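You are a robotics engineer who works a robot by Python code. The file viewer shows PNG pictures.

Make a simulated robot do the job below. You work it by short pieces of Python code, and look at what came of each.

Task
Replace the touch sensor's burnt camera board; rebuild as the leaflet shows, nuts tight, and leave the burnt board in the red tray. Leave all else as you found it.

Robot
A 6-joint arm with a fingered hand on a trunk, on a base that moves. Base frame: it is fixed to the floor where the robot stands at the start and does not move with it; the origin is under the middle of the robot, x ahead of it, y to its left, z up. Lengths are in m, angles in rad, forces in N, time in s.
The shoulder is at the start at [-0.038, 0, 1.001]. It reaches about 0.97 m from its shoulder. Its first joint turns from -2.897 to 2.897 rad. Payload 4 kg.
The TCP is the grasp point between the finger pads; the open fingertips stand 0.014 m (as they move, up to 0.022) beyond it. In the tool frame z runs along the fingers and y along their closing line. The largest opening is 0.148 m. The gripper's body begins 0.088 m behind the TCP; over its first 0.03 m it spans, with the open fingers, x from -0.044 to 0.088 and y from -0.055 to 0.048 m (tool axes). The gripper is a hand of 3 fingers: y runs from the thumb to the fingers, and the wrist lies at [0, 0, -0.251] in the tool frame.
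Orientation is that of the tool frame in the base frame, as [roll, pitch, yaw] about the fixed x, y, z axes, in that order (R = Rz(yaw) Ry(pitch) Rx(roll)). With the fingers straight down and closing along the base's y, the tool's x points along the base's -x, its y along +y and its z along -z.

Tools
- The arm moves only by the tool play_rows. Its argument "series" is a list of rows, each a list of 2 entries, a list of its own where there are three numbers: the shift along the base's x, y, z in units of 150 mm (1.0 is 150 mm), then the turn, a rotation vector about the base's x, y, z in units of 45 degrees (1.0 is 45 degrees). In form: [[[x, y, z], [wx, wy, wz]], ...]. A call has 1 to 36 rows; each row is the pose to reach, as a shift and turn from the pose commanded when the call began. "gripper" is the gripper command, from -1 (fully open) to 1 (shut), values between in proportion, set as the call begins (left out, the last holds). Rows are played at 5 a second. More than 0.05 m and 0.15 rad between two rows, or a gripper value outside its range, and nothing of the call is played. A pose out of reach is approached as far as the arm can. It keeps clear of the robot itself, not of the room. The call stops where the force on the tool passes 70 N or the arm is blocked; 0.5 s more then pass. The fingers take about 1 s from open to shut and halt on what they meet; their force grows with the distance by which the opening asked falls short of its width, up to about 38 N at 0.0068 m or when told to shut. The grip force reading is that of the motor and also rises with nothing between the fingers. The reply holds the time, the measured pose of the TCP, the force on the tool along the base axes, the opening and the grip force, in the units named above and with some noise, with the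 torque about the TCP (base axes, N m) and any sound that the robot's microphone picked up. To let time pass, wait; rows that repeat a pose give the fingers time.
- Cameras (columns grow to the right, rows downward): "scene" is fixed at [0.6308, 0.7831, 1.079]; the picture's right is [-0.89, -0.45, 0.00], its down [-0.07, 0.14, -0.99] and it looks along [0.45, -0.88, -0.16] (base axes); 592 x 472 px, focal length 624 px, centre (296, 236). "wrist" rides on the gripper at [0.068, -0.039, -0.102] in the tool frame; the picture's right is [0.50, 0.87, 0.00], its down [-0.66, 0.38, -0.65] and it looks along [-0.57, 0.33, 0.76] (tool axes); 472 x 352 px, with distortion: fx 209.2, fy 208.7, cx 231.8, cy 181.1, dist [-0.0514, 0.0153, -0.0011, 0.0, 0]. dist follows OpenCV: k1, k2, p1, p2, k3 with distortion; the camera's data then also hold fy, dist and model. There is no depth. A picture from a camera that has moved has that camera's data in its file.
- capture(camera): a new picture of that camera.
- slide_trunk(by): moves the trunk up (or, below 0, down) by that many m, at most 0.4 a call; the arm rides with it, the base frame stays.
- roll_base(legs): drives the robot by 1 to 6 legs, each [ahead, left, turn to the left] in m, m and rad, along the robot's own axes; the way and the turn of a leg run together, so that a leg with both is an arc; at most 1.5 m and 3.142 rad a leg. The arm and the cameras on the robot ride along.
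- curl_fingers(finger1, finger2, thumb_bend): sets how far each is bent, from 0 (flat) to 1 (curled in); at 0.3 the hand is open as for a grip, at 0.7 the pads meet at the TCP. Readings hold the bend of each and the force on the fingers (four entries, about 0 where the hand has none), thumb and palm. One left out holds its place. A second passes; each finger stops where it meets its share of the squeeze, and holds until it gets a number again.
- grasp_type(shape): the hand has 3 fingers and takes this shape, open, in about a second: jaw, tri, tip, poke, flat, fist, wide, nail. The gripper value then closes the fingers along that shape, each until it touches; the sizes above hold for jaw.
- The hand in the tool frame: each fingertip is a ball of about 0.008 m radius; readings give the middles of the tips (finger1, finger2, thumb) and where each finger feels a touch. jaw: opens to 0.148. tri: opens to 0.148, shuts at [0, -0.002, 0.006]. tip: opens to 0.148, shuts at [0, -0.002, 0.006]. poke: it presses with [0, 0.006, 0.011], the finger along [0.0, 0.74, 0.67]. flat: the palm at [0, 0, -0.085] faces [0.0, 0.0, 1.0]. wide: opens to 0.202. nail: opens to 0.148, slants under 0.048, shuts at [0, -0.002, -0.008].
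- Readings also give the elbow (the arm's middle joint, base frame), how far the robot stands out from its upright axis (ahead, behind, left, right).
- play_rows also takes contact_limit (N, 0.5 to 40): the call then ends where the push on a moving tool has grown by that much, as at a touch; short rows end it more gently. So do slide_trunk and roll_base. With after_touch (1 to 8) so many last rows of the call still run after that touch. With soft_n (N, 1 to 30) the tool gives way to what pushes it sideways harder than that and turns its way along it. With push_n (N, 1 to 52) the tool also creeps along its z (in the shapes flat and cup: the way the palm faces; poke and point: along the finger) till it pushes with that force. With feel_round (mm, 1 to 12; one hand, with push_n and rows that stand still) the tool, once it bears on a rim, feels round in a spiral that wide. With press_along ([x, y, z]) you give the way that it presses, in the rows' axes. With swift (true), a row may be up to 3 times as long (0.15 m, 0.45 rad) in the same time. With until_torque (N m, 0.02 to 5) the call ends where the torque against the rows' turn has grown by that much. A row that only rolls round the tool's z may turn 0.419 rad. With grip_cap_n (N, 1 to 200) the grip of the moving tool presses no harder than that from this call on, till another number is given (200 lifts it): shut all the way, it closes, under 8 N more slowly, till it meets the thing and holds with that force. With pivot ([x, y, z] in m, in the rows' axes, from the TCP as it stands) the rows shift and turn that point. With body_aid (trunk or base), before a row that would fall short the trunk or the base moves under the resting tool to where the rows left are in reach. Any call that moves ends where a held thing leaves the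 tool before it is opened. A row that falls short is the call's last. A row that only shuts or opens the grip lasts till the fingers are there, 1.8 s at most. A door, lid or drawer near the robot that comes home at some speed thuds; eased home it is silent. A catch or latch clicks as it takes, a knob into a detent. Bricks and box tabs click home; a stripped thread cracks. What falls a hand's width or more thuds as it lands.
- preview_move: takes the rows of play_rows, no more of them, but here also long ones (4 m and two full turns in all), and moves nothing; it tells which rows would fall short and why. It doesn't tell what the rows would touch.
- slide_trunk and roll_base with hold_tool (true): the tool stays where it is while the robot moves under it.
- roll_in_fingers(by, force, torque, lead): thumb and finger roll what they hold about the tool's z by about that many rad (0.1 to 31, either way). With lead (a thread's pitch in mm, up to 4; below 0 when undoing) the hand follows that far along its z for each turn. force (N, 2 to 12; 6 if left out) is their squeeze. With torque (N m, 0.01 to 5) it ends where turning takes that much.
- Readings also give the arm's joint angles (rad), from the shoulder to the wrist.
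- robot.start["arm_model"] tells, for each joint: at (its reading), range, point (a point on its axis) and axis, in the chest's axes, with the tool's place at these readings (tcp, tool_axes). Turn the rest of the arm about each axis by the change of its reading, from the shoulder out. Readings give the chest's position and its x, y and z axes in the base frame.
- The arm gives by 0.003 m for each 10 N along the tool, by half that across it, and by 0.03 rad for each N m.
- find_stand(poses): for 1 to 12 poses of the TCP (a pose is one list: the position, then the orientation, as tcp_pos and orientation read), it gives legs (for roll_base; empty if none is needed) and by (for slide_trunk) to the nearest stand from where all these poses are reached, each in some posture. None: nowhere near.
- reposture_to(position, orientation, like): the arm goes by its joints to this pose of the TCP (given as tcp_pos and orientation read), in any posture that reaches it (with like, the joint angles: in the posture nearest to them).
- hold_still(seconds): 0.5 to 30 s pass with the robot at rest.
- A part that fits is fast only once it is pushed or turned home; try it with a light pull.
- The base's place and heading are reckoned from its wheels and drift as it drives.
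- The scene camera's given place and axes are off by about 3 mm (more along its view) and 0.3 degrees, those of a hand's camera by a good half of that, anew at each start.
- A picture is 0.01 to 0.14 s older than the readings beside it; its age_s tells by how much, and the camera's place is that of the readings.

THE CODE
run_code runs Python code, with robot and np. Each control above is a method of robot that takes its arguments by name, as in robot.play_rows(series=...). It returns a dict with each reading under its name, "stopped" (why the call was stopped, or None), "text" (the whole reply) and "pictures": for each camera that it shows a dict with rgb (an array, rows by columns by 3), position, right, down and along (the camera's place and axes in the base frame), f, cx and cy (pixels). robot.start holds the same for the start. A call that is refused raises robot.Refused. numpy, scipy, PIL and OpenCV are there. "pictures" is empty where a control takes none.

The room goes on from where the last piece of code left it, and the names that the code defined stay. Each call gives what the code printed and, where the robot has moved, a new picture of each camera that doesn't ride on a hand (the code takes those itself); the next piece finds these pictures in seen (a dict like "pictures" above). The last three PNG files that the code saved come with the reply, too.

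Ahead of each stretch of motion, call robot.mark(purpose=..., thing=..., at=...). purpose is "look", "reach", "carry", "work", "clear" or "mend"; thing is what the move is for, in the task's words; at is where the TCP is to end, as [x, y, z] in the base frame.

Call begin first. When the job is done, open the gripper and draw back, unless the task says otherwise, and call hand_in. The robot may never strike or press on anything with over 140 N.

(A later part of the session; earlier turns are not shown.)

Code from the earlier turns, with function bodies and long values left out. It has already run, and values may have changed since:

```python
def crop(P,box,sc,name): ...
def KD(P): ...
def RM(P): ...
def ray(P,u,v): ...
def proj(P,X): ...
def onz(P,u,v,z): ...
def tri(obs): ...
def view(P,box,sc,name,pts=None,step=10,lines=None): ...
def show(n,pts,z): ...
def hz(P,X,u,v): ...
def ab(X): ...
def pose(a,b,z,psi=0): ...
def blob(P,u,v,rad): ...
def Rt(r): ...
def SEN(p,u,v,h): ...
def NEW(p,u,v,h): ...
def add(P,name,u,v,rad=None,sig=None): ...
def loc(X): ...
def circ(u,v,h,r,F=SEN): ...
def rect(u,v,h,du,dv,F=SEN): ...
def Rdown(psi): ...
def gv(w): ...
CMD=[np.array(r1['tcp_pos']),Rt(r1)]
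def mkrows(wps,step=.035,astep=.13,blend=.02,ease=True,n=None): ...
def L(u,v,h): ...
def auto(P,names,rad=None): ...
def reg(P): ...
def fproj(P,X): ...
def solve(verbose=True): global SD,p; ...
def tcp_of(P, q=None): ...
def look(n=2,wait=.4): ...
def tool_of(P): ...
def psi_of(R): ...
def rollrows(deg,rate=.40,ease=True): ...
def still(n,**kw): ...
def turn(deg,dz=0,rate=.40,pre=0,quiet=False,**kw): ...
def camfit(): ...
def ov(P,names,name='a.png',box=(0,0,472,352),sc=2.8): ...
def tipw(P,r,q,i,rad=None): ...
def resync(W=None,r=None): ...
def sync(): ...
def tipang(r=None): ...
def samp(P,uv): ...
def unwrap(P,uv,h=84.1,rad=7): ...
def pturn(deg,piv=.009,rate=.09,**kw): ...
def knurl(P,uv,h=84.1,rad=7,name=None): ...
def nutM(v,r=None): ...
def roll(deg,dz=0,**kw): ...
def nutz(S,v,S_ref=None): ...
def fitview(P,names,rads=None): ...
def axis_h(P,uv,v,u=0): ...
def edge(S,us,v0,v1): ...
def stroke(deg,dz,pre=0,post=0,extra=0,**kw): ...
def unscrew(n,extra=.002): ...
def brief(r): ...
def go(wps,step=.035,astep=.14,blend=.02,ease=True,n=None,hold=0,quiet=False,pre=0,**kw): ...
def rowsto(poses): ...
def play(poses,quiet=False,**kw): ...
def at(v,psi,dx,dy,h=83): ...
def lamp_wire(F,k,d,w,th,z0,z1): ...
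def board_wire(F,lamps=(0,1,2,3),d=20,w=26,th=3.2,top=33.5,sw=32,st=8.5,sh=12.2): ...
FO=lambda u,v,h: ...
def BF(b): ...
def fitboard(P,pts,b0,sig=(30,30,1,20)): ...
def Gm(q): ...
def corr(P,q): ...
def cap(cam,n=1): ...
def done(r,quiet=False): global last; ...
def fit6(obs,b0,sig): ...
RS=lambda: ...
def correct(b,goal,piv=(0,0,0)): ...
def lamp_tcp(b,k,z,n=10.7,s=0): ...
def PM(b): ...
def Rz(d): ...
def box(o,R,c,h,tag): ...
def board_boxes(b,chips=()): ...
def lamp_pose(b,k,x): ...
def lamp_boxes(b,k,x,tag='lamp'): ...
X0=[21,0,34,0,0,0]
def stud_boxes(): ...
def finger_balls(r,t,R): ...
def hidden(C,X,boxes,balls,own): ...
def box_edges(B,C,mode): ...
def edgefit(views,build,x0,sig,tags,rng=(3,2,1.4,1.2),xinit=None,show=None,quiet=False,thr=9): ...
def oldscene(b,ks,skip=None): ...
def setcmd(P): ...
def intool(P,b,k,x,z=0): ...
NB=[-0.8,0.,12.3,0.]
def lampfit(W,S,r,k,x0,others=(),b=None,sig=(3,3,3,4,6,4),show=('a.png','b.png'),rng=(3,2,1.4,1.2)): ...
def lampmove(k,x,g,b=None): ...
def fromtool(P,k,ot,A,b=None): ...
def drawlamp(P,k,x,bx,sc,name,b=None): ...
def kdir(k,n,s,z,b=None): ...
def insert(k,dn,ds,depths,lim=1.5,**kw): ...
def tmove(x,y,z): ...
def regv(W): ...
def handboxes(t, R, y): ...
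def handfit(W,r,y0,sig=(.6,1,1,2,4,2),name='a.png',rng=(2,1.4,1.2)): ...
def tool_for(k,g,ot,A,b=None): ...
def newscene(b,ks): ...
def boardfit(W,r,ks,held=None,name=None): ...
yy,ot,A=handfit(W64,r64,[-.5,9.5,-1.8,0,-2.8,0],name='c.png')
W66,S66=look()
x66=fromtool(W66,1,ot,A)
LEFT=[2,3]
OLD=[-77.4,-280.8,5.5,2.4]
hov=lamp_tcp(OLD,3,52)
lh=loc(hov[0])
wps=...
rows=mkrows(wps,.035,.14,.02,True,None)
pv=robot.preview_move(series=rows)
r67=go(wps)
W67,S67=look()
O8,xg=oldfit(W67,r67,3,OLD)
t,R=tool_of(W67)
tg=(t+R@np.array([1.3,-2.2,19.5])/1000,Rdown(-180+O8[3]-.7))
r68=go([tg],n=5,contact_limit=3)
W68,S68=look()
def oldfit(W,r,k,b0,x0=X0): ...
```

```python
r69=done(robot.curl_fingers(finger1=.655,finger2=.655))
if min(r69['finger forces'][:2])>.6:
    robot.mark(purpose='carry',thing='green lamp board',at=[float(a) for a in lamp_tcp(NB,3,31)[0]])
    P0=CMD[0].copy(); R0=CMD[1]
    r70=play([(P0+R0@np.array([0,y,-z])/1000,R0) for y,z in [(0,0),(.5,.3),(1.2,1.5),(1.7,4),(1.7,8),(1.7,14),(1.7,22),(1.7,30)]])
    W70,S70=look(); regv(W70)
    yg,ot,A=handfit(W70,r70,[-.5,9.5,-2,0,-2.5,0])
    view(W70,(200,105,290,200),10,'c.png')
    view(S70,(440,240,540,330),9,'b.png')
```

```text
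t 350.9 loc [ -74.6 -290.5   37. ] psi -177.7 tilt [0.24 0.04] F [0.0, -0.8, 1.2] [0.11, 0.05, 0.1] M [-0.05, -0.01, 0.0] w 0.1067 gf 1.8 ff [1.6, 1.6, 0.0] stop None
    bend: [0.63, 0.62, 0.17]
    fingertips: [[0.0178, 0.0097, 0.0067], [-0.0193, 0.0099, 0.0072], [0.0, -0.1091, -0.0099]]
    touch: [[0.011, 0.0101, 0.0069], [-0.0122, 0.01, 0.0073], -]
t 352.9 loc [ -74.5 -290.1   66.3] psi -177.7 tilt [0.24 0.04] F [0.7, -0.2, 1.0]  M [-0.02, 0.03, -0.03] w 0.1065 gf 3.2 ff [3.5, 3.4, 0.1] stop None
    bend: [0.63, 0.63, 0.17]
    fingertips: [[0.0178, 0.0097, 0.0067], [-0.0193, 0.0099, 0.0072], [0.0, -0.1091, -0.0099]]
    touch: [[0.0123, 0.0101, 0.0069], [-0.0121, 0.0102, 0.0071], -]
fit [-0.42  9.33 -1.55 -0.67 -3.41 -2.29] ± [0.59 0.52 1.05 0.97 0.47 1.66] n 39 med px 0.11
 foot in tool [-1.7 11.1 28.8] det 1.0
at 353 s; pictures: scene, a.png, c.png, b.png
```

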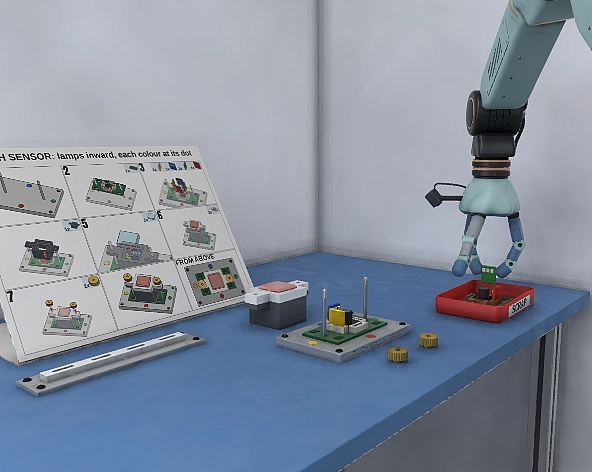

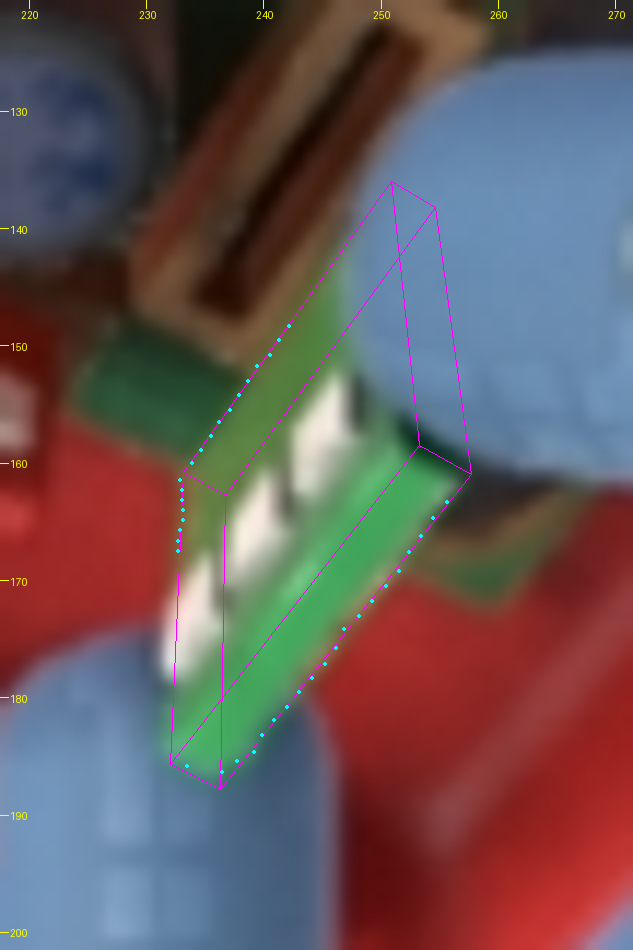

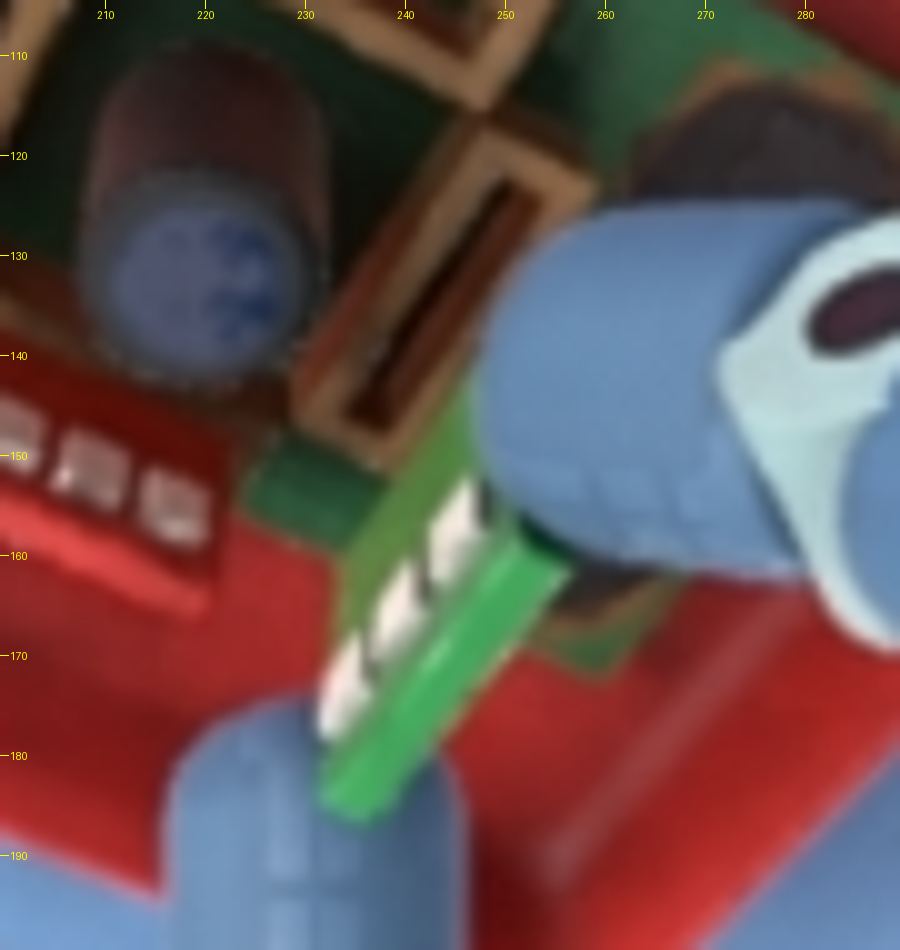

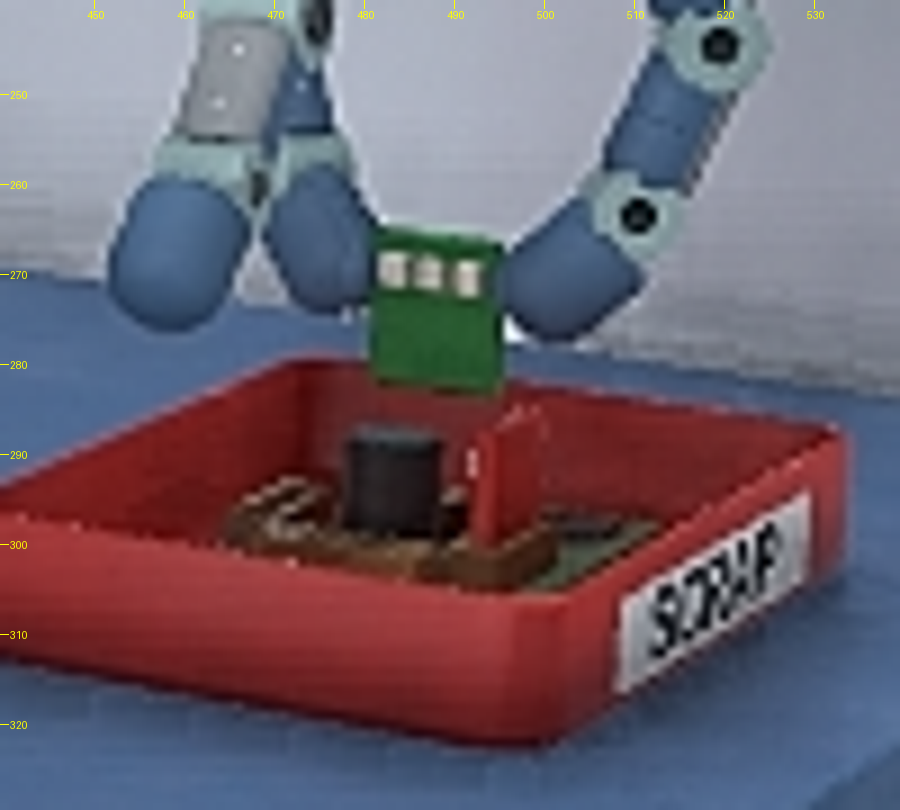

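```python
_,ot,A=handboxes(np.zeros(3),np.eye(3),[-.4,9.2,-1.8,-.3,-3.3,-.8])
hov=tool_for(3,[21,0,47,0,-.5,0],ot,A); lh=loc(hov[0]); l0=loc(CMD[0]); print(lh,psi_of(hov[1]))
wps=[(L(l0[0],l0[1],95),CMD[1]),(L(-40,-160,122),Rdown(-179)),(L(lh[0],lh[1],122),hov[1]),(L(lh[0],lh[1],75),hov[1]),hov]
pv=robot.preview_move(series=mkrows(wps,.03,.14,.015,True,None)); print(pv['text'][:300])
r71=go(wps,step=.03,blend=.015)
W71,S71=look()
view(W71,(0,0,472,352),2,'b.png',step=0)
view(S71,(290,260,410,360),8,'a.png')
```

```text
[ -0.4305 -11.721   57.9567] -179.69334617952
every row is in reach
fingertips at the last pose, as now bent (base frame): [[0.975, -0.024, 0.851], [0.939, -0.015, 0.851], [0.986, 0.095, 0.874]]
t 356.4 loc [-0.4 -9.8 57. ] psi -179.9 tilt [1.49 2.44] F [0.2, -0.2, 0.4]  M [0.02, -0.02, -0.02] w 0.1065 gf 3.6 ff [3.4, 3.4, 0.0] stop None
    bend: [0.63, 0.63, 0.17]
    fingertips: [[0.0178, 0.0097, 0.0067], [-0.0189, 0.0098, 0.0072], [0.0, -0.1091, -0.0099]]
    touch: [[0.0127, 0.0105, 0.0072], [-0.0127, 0.0103, 0.0071], -]
at 356 s; pictures: scene, b.png, a.png
```

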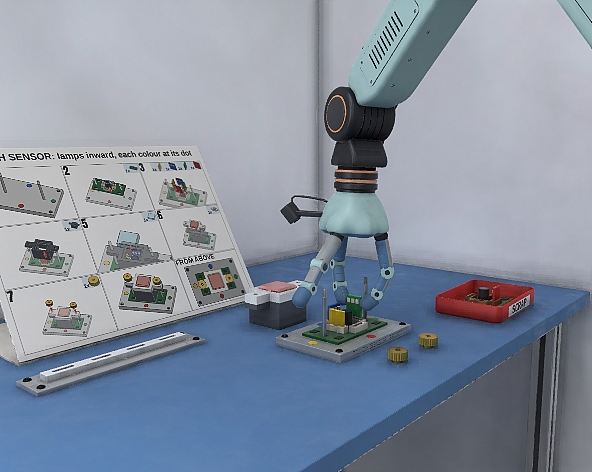

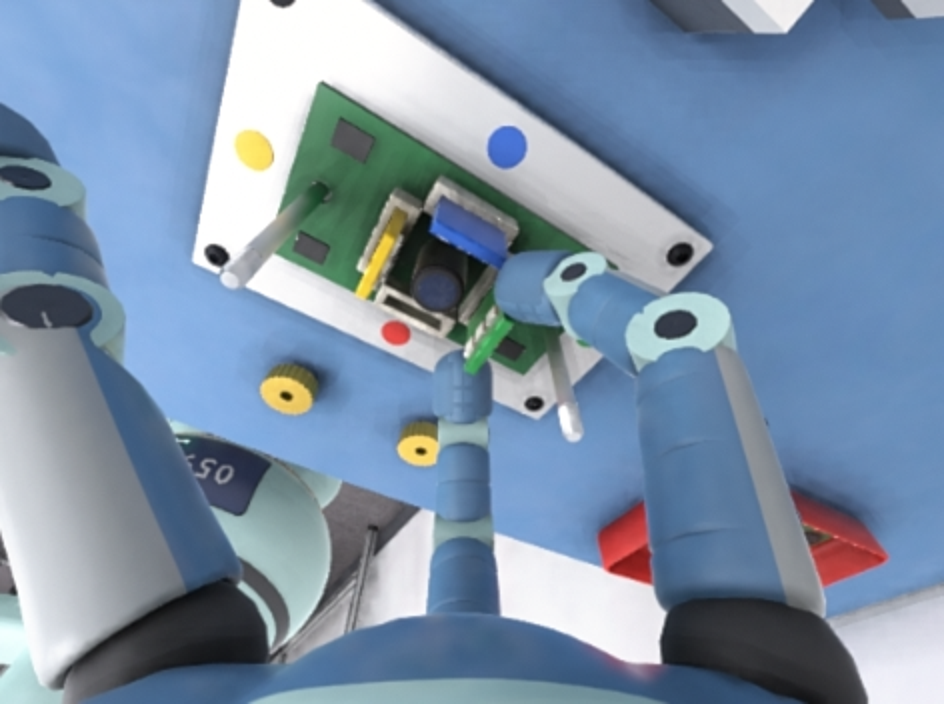

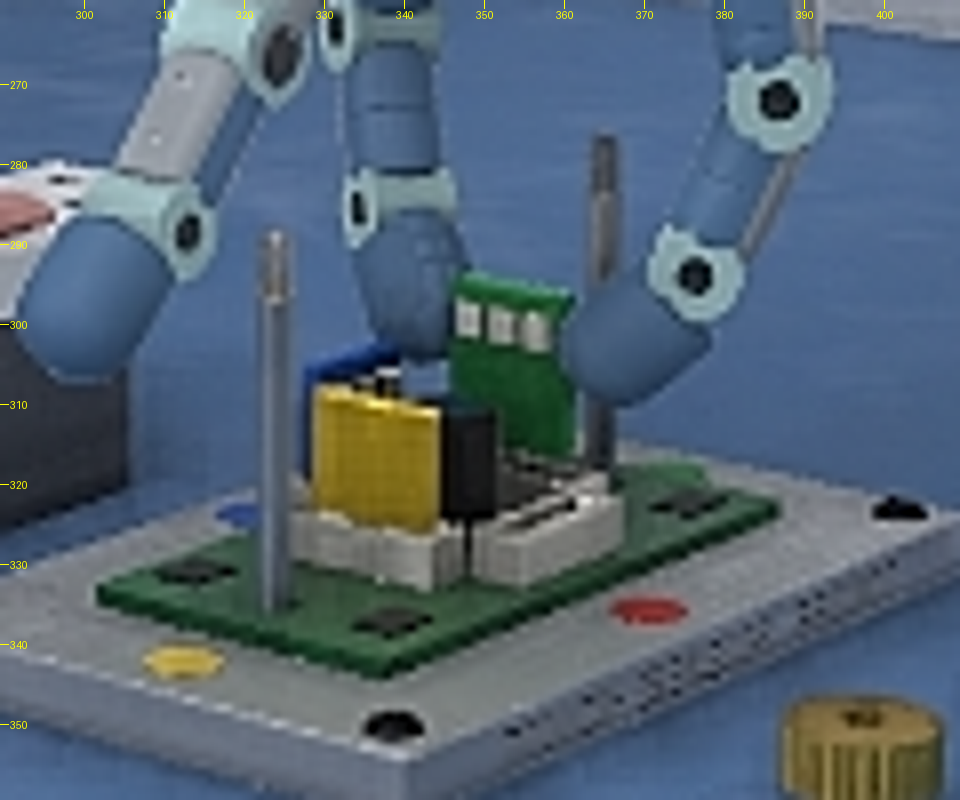

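```python
t,R=fitview(W71,['red','blue','yel','sNL','sFR','sNR'])
bW=boardfit(W71,r71,[0,1],yg)
yg2,ot2,A2=handfit(W71,r71,[-.4,9.2,-1.8,-.3,-3.3,-.8],name='c.png')
x71=fromtool(W71,3,ot,A); x71b=fromtool(W71,3,ot2,A2)
xs=lampfit(W71,S71,r71,3,x71,others=[0,1],sig=(1,1,1,1,2,1),rng=(2,1.4,1.2))
drawlamp(W71,3,x71,(215,115,275,195),12,'a.png')
```

```text
view [  0.  -10.5  56.8] psi -179.8 d [-0.22 -0.52  0.6  -0.02  0.01 -0.  ] res [ 0.   0.1 -0.   0.  -0.  -0.  -0.  -0.1  0.   0.1  0.1  0. ]
fit [-0.22 -0.15 13.1  -0.33] ± [0.09 0.05 0.18 0.1 ] n 398 med px 0.39
fit [-0.18  9.24 -1.42  0.05 -2.18  0.3 ] ± [0.67 0.48 0.97 0.93 0.49 1.54] n 40 med px 0.19
 foot in tool [-0.  10.4 29. ] det 1.0
lamp [19.81  0.42 45.9  -0.15 -0.69 -0.09] foot [20.18  0.37 15.5 ]
lamp [19.84  0.64 45.52  0.21  0.42  1.03] foot [19.61  1.19 15.12]
fit [20.45  0.53 44.06 -0.17  0.79 -0.22] ± [0.17 0.44 0.27 0.72 0.45 0.84] n 73 med px 0.22
 bottom at s=-12: [ 20.  -11.6  13.7]
 bottom at s=0: [20.   0.4 13.7]
 bottom at s=12: [20.1 12.4 13.6]
at 356 s; pictures: c.png, b.png, a.png
```

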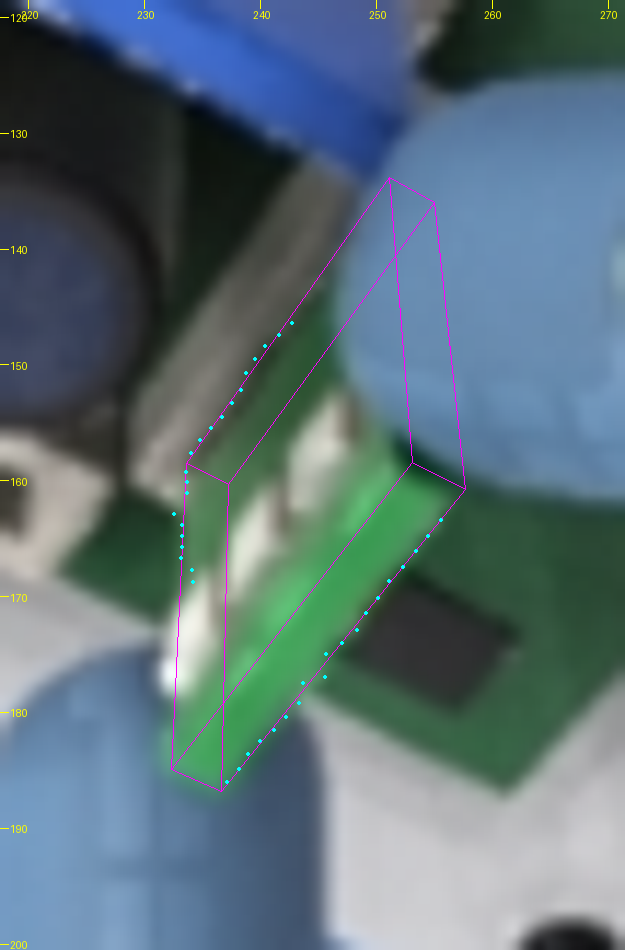

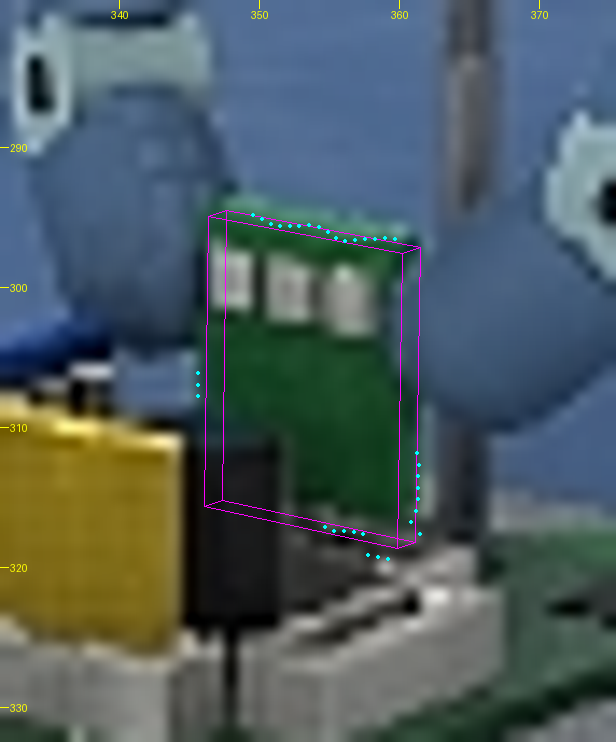

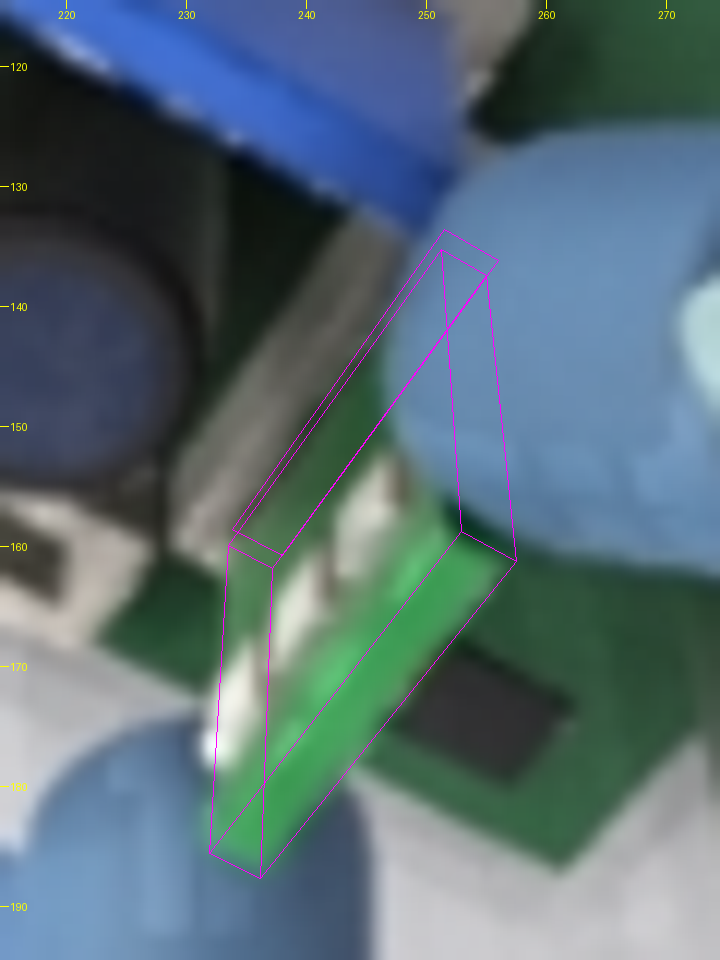

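```python
robot.mark(purpose='work',thing='green lamp board',at=[float(a) for a in CMD[0]+kdir(3,.8,0,-12.5)])
r72=insert(3,.8,.1,[.3,1,1.8,2.6,3.5,4.6,6,7.6,9.2,10.5,11.5,12.2],lim=2)
W72,S72=look()
t,R=fitview(W72,['red','blue','yel','sNL','sFR','sNR'])
x72=fromtool(W72,3,ot,A)
drawlamp(W72,3,x72,(215,115,275,195),12,'a.png')
drawlamp(S72,3,x72,(330,280,375,335),18,'b.png')
```

```text
t 359.2 loc [  0.8 -12.8  45.3] psi -179.9 tilt [1.49 2.44] F [-0.3, -0.1, -0.6]  M [-0.02, -0.01, 0.01] w 0.1065 gf 3.9 ff [3.5, 3.7, 0.1] stop None
    bend: [0.63, 0.62, 0.17]
    fingertips: [[0.0174, 0.0101, 0.0065], [-0.0188, 0.0105, 0.0071], [0.0, -0.1091, -0.0099]]
    touch: [[0.0111, 0.0094, 0.006], [-0.0137, 0.0097, 0.0073], -]
view [  1.3 -12.3  45.1] psi -179.8 d [ 0.5  -0.55 -0.06 -0.02 -0.01 -0.02] res [ 0.1  0.1 -0.  -0.1  0.2  0.2 -0.3 -0.4 -0.   0.1  0.2  0. ]
lamp [21.55  1.7  34.16 -0.15 -0.59  0.  ] foot [21.87  1.7   3.76]
at 359 s; pictures: scene, a.png, b.png
```

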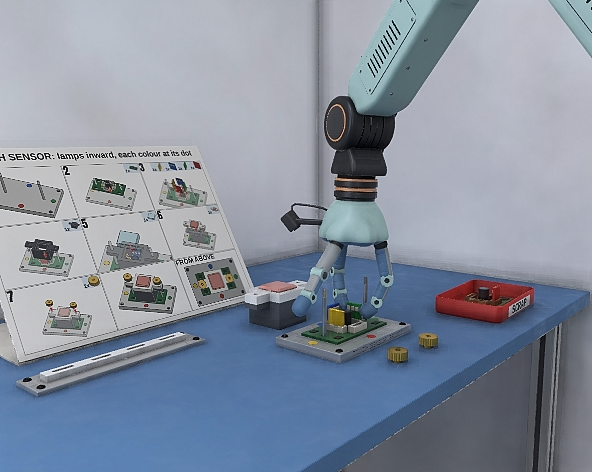

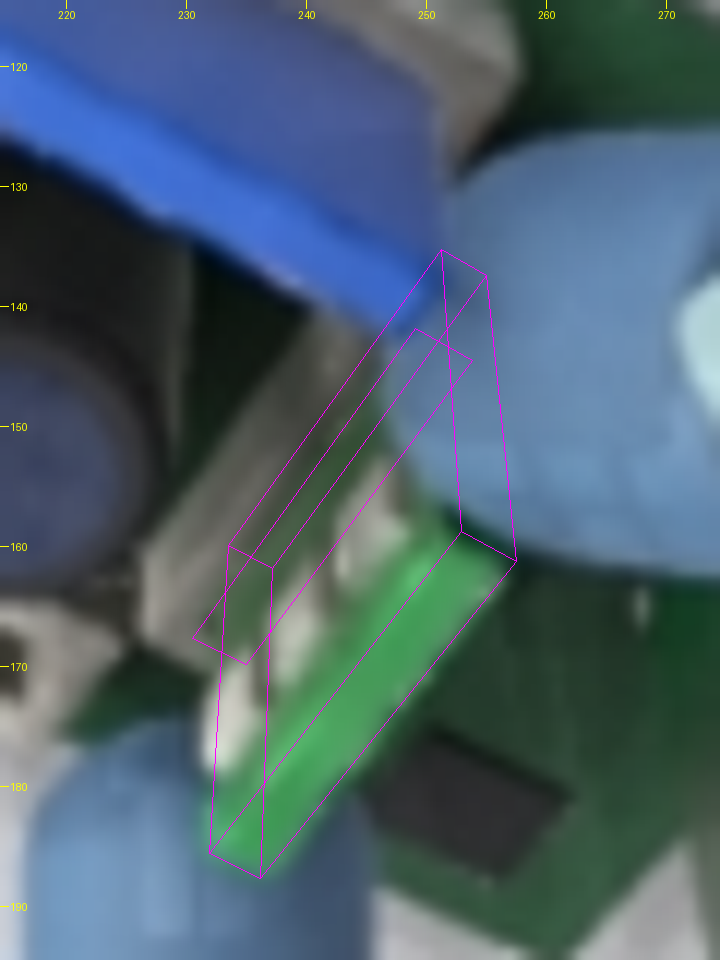

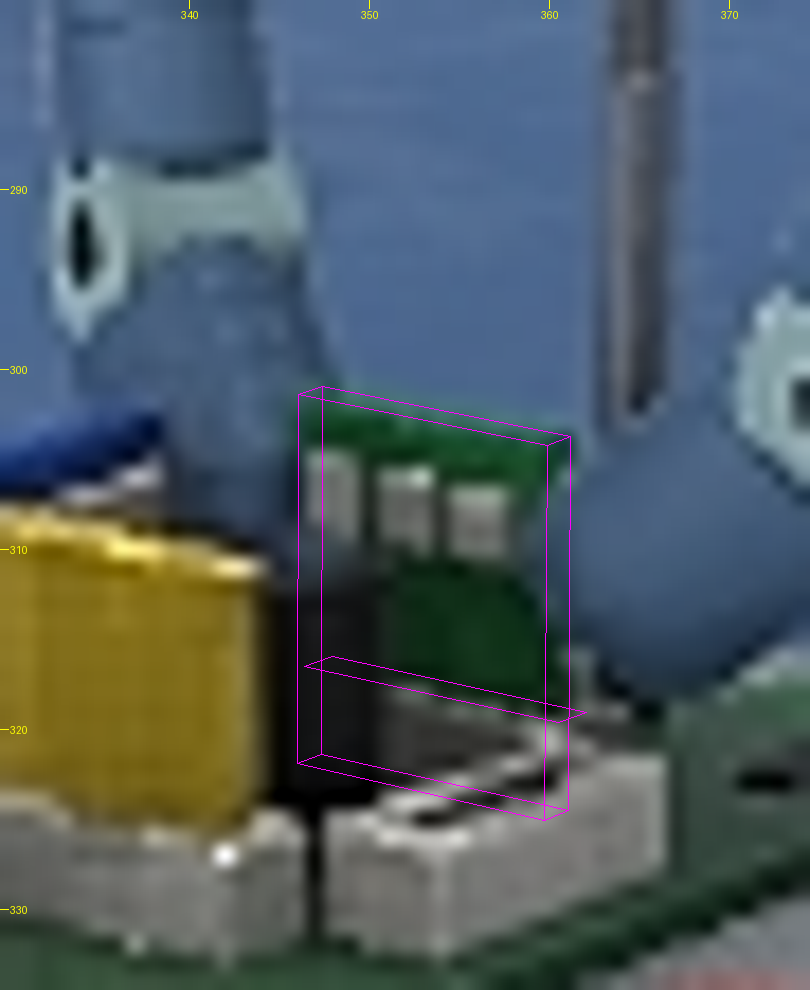

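```python
r73=insert(3,-.3,-.6,[.6,1.2,1.8,1.8,1.8],lim=3.5)
W73,S73=look()
t,R=fitview(W73,['red','blue','yel','sNL','sFR','sNR'])
x73=fromtool(W73,3,ot,A)
drawlamp(W73,3,x73,(215,115,275,195),12,'a.png')
drawlamp(S73,3,x73,(330,280,375,335),18,'b.png')
```

```text
t 360.3 loc [ 1.1 -9.9 44.5] psi -179.9 tilt [1.49 2.44] F [0.1, -0.6, 0.8] [-0.08, -0.28, 0.99] M [0.01, -0.01, 0.01] w 0.1067 gf 3.7 ff [3.7, 3.6, 0.1] stop None
    bend: [0.63, 0.63, 0.17]
    fingertips: [[0.017, 0.0097, 0.0074], [-0.0188, 0.0105, 0.0071], [0.0, -0.1091, -0.0099]]
    touch: [[0.0109, 0.0099, 0.0054], [-0.0125, 0.0104, 0.0067], -]
view [  0.5 -10.2  44.5] psi -179.8 d [ 0.12 -0.08  0.28 -0.01  0.   -0.03] res [-0.   0.1  0.1 -0.1  0.1  0.2 -0.2 -0.4 -0.1  0.2  0.1  0. ]
lamp [19.45  0.93 33.53 -0.13 -0.64  0.09] foot [19.79  0.98  3.13]
at 360 s; pictures: scene, a.png, b.png
```

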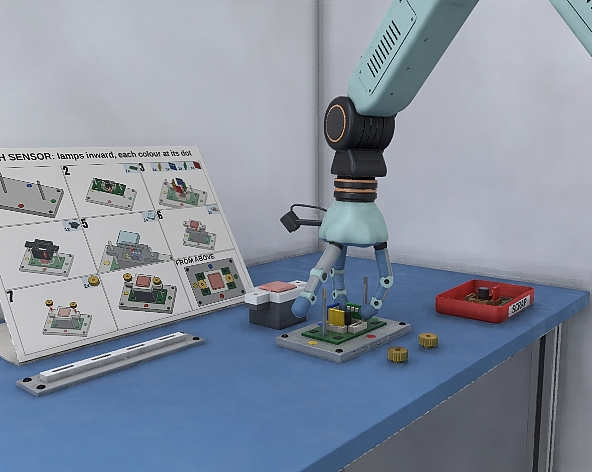

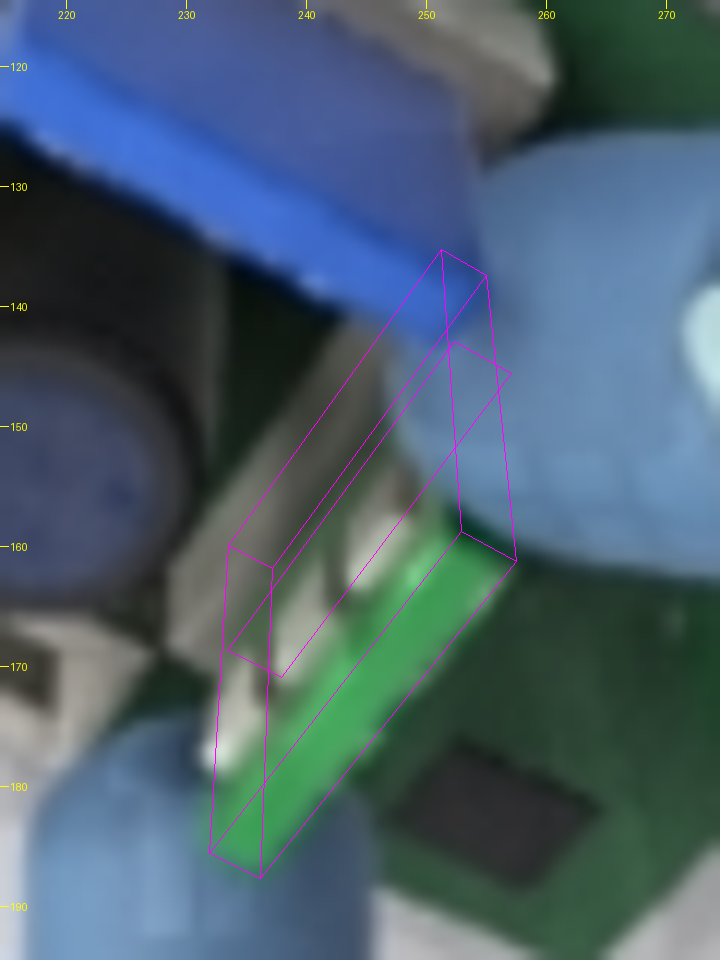

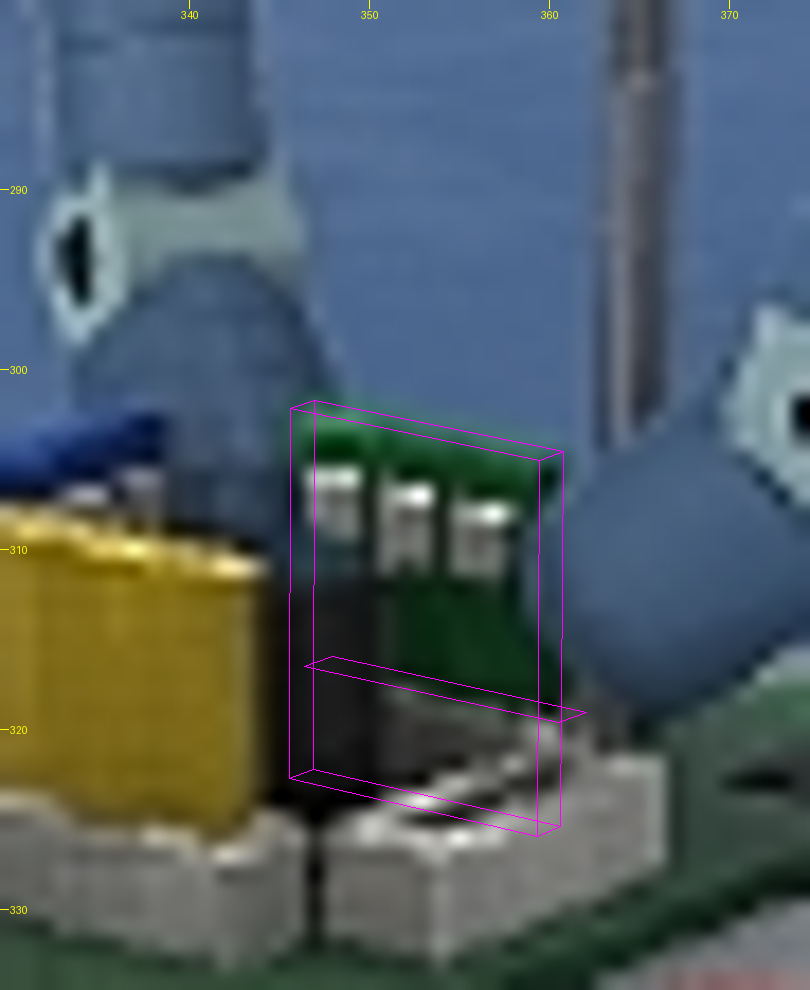

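```python
LEFT=[2]; OLD=[-77.6,-281.2,5.6,2.5]
robot.mark(purpose='clear',thing='green lamp board',at=[float(a) for a in L(0,-11,108)])
done(robot.curl_fingers(finger1=.595,finger2=.595))
setcmd(W73)
hov=lamp_tcp(OLD,2,52); lh=loc(hov[0])
robot.mark(purpose='reach',thing='red lamp board',at=[float(a) for a in lamp_tcp(OLD,2,31)[0]])
wps=[(L(.5,-11,70),CMD[1]),(L(.5,-11,110),Rdown(-180)),(L(-20,-100,114),Rdown(-205)),(L(-60,-210,105),Rdown(-240)),(L(lh[0],lh[1],85),hov[1]),hov]
rows=mkrows(wps,.035,.14,.02,True,None); print(len(rows))
pv=robot.preview_move(series=rows); print(pv['text'][:300])
r74=go(wps)
r74=done(robot.curl_fingers(thumb_bend=.36))
W74,S74=look(); regv(W74)
view(S74,(290,270,410,370),8,'c.png')
O10,xr=oldfit(W74,r74,2,OLD,[20,0,34,0,-2,0])
```

```text
t 361.6 loc [ 1.1 -9.8 44.2] psi -179.9 tilt [1.49 2.44] F [-0.2, -0.3, 0.0] [0.17, -0.09, 0.22] M [0.0, -0.02, -0.02] w 0.1103 gf 0.0 ff [0.0, 0.0, 0.0] stop None
    bend: [0.6, 0.59, 0.17]
    fingertips: [[0.0222, 0.0127, 0.0078], [-0.024, 0.0137, 0.0069], [0.0, -0.1091, -0.0099]]
17
every row is in reach
fingertips at the last pose, as now bent (base frame): [[0.79, -0.273, 0.851], [0.799, -0.226, 0.851], [0.914, -0.275, 0.868]]
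t 365.5 loc [ -86.4 -281.4   57.9] psi -267.6 tilt [ 0.08 -0.07] F [0.0, 0.1, 0.8]  M [-0.03, -0.01, -0.02] w 0.1116 gf 0.1 ff [0.0, 0.0, 0.0] stop None
    bend: [0.59, 0.59, 0.17]
    fingertips: [[0.025, 0.0138, 0.0067], [-0.0249, 0.0143, 0.0058], [0.0, -0.1091, -0.0099]]
t 366.7 loc [ -86.3 -281.5   58. ] psi -267.4 tilt [ 0.08 -0.07] F [0.0, -0.6, 0.4] [0.09, 0.12, 0.05] M [-0.03, 0.01, 0.01] w 0.0941 gf 0.1 ff [0.0, 0.1, 0.0] stop None
    bend: [0.59, 0.59, 0.31]
    fingertips: [[0.025, 0.0138, 0.0067], [-0.0249, 0.0143, 0.0058], [-0.0001, -0.0912, 0.0014]]
fit [ -76.69 -279.15    4.02    3.06] ± [0.04 0.12 0.17 0.06] n 582 med px 0.39
fit [20.21  1.56 34.    0.13  1.59 -0.02] ± [0.16 0.28 0.29 0.51 1.02 0.3 ] n 51 med px 0.12
lamp point in tool [-0.3  9.5 18.2] normal [0.01  1.    0.024] up [-0.001  0.024 -1.   ]
at 367 s; pictures: scene, c.png, a.png, b.png
```

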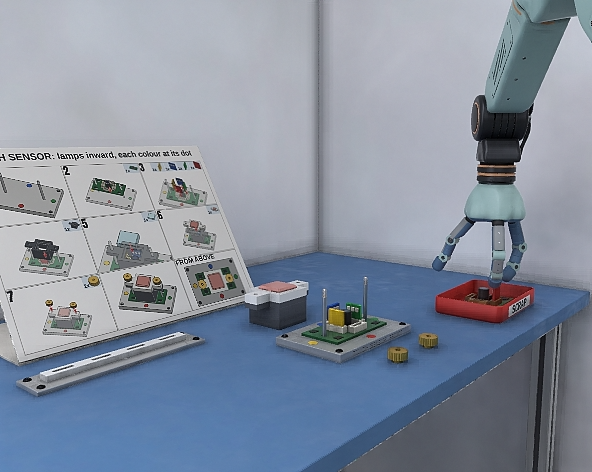

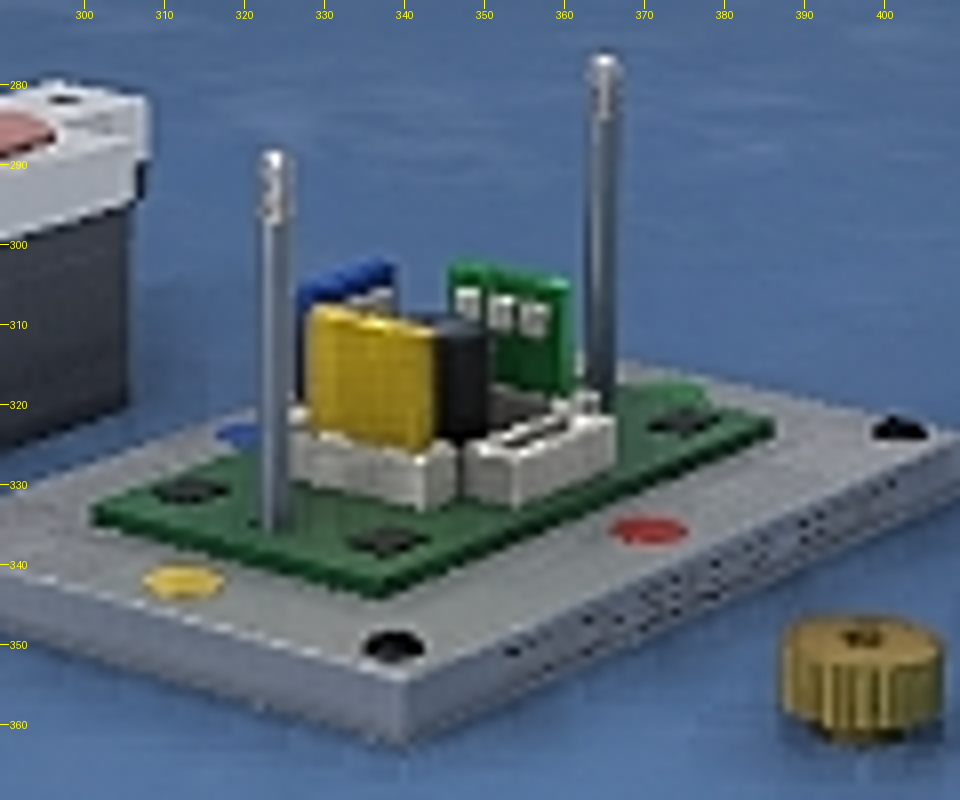

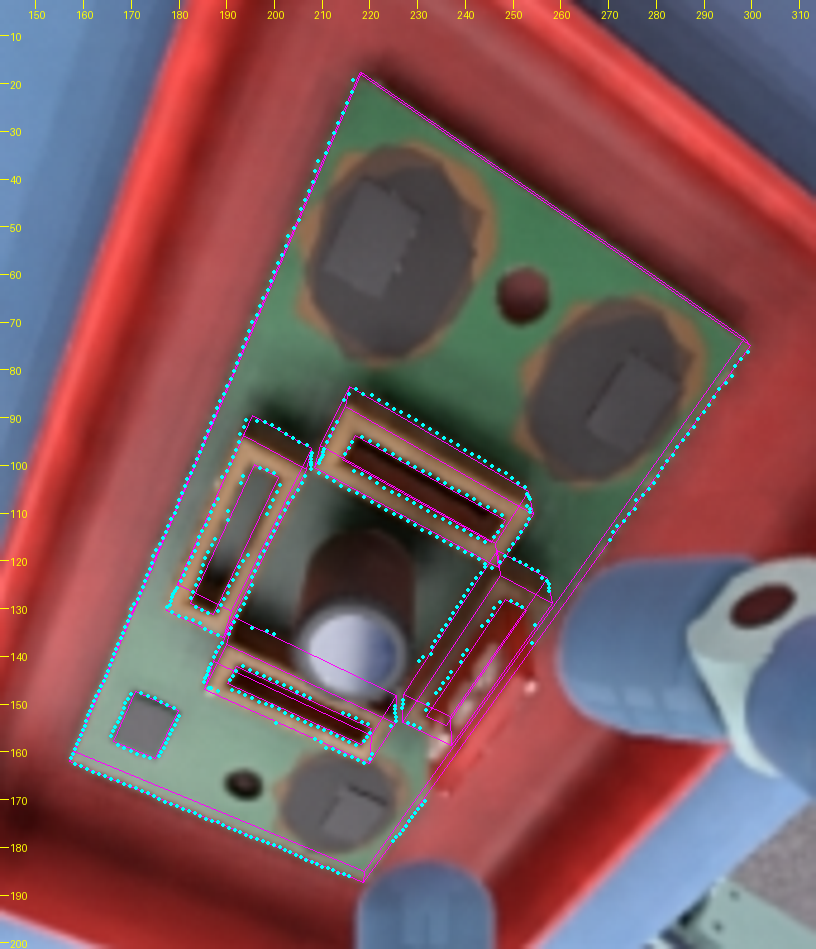

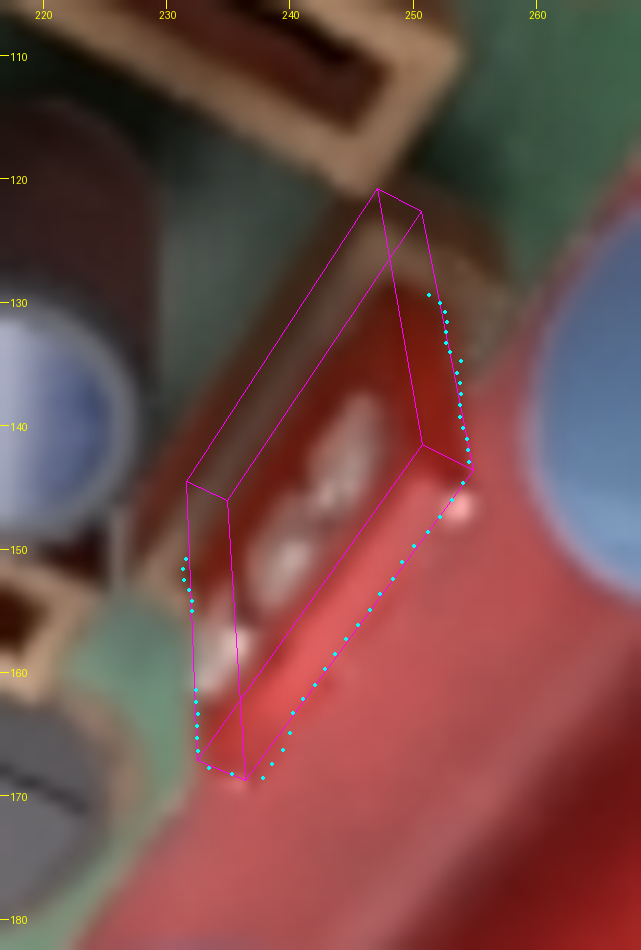

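```python
setcmd(W74)
t,R=tool_of(W74)
tg=(t+R@np.array([-.9,-.8,20.])/1000,Rdown(-270+2.8))
r75=go([tg],n=5,contact_limit=3)
W75,S75=look(); regv(W75)
O11,xr=oldfit(W75,r75,2,O10,[20.5,0,34,0,-1,0])
intool(W75,O11,2,X0)
view(W75,(200,105,290,200),10,'c.png')
```

```text
t 368.1 loc [ -87.  -280.7   38.1] psi -267.4 tilt [ 0.08 -0.07] F [0.1, 0.2, 0.4]  M [0.03, 0.0, 0.01] w 0.0782 gf 0.1 ff [0.1, 0.0, 0.0] stop None
    bend: [0.59, 0.59, 0.36]
    fingertips: [[0.025, 0.0138, 0.0067], [-0.0249, 0.0143, 0.0058], [0.0002, -0.0755, 0.0055]]
fit [ -76.7  -279.97    5.48    2.98] ± [0.04 0.12 0.15 0.06] n 530 med px 0.37
fit [20.66  0.76 33.95 -0.63 -0.13  0.01] ± [0.21 0.34 0.3  0.68 1.18 0.3 ] n 42 med px 0.26
lamp point in tool [ 0.5  9.8 -1. ] normal [-0.003  1.    -0.004] up [-0.001 -0.004 -1.   ]
lamp point in tool [-0.3 10.2 -1. ] normal [ 0.008  1.    -0.002] up [-0.001 -0.001 -1.   ]
at 368 s; pictures: scene, a.png, b.png, c.png
```

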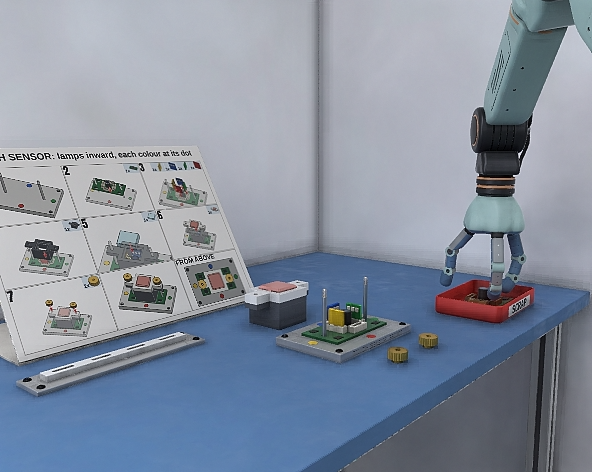

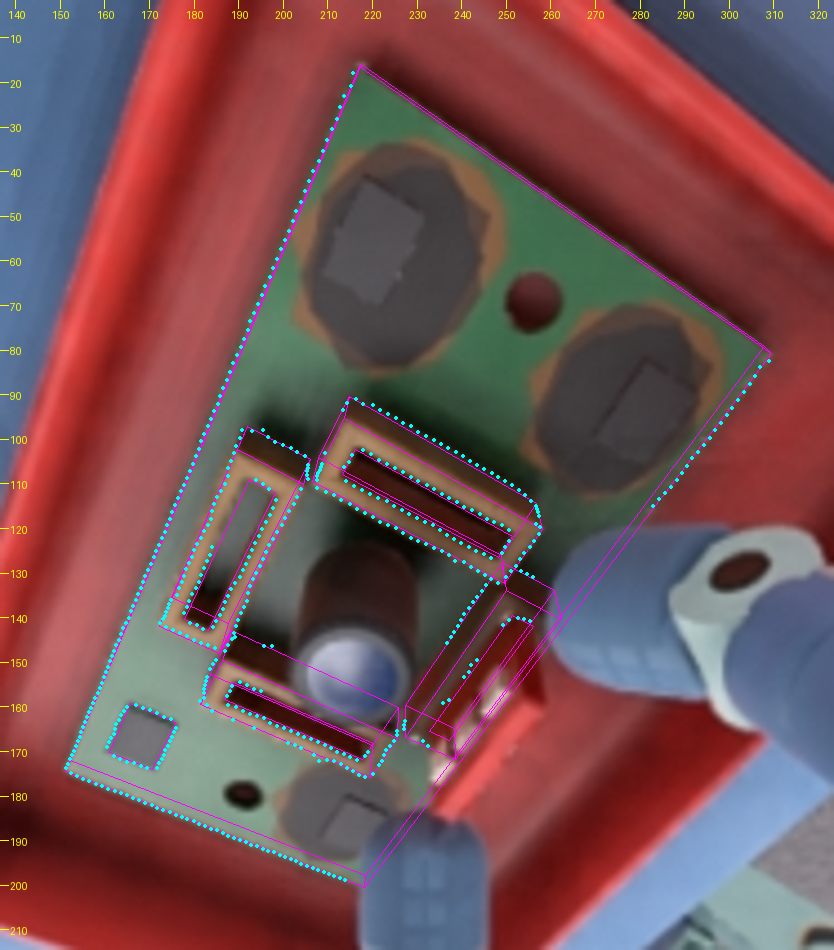

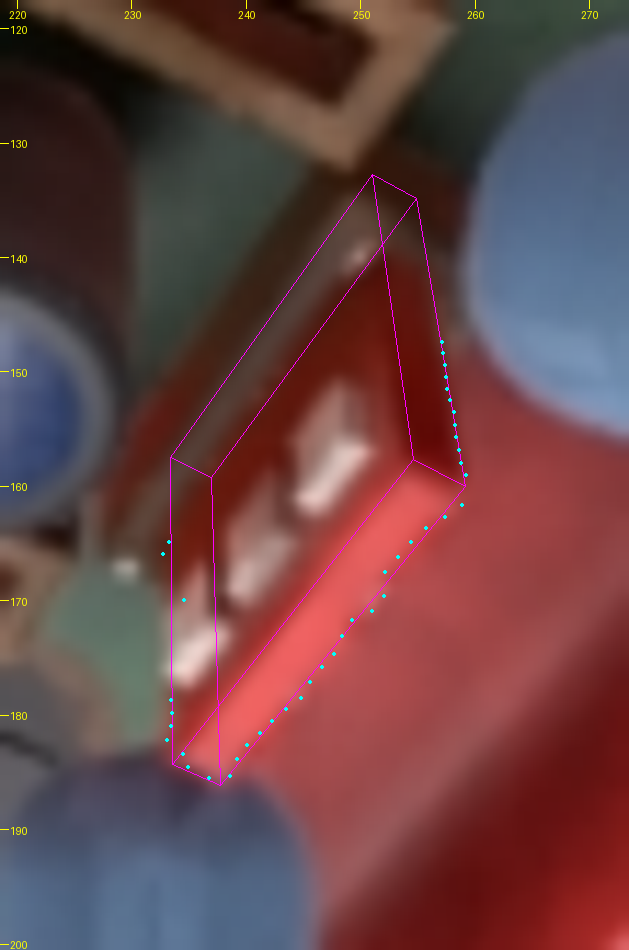

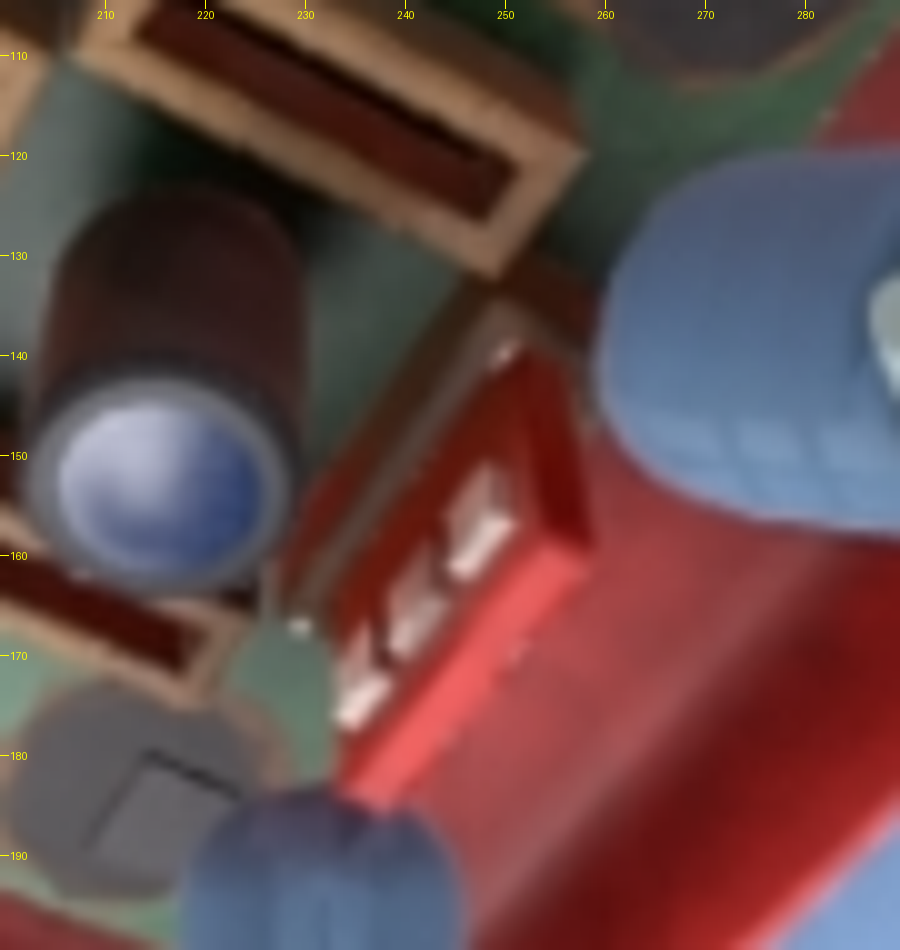

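```python
r76=done(robot.curl_fingers(finger1=.655,finger2=.655))
if min(r76['finger forces'][:2])>.6:
    robot.mark(purpose='carry',thing='red lamp board',at=[float(a) for a in lamp_tcp(NB,2,31)[0]])
    P0=CMD[0].copy(); R0=CMD[1]
    r77=play([(P0+R0@np.array([0,y,-z])/1000,R0) for y,z in [(0,0),(.3,.3),(.6,1.5),(.9,4),(.9,8),(.9,14),(.9,22),(.9,30)]])
    W77,S77=look(); regv(W77)
    yr,ot,A=handfit(W77,r77,[-.2,9.5,-1,0,-2.5,0])
    view(W77,(200,105,290,200),10,'c.png')
    view(S77,(440,240,540,330),9,'b.png')
```

```text
t 369.3 loc [ -87.  -280.8   38.1] psi -267.4 tilt [ 0.08 -0.07] F [0.3, -0.7, 0.1] [0.11, 0.17, -0.05] M [0.02, 0.0, -0.02] w 0.0731 gf 1.7 ff [1.4, 1.5, 0.0] stop None
    bend: [0.63, 0.62, 0.36]
    fingertips: [[0.0182, 0.0101, 0.0074], [-0.0185, 0.0106, 0.0066], [0.0002, -0.0755, 0.0055]]
    touch: [[0.0122, 0.01, 0.0069], [-0.0121, 0.0108, 0.0066], -]
t 371.3 loc [ -87.7 -281.6   66.7] psi -267.4 tilt [ 0.08 -0.07] F [-0.2, 0.4, -0.1]  M [0.01, -0.01, -0.01] w 0.0728 gf 3.0 ff [3.5, 3.5, 0.1] stop None
    bend: [0.63, 0.63, 0.36]
    fingertips: [[0.0182, 0.0101, 0.0074], [-0.0188, 0.0099, 0.0071], [0.0002, -0.0755, 0.0055]]
    touch: [[0.0118, 0.0104, 0.0072], [-0.0111, 0.0093, 0.0074], -]
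fit [-0.3   8.83 -0.93 -2.49 -2.95  0.03] ± [0.57 0.5  0.88 1.68 0.55 1.37] n 35 med px 0.29
 foot in tool [-0.3 10.4 29.4] det 1.0
at 371 s; pictures: scene, a.png, c.png, b.png
```

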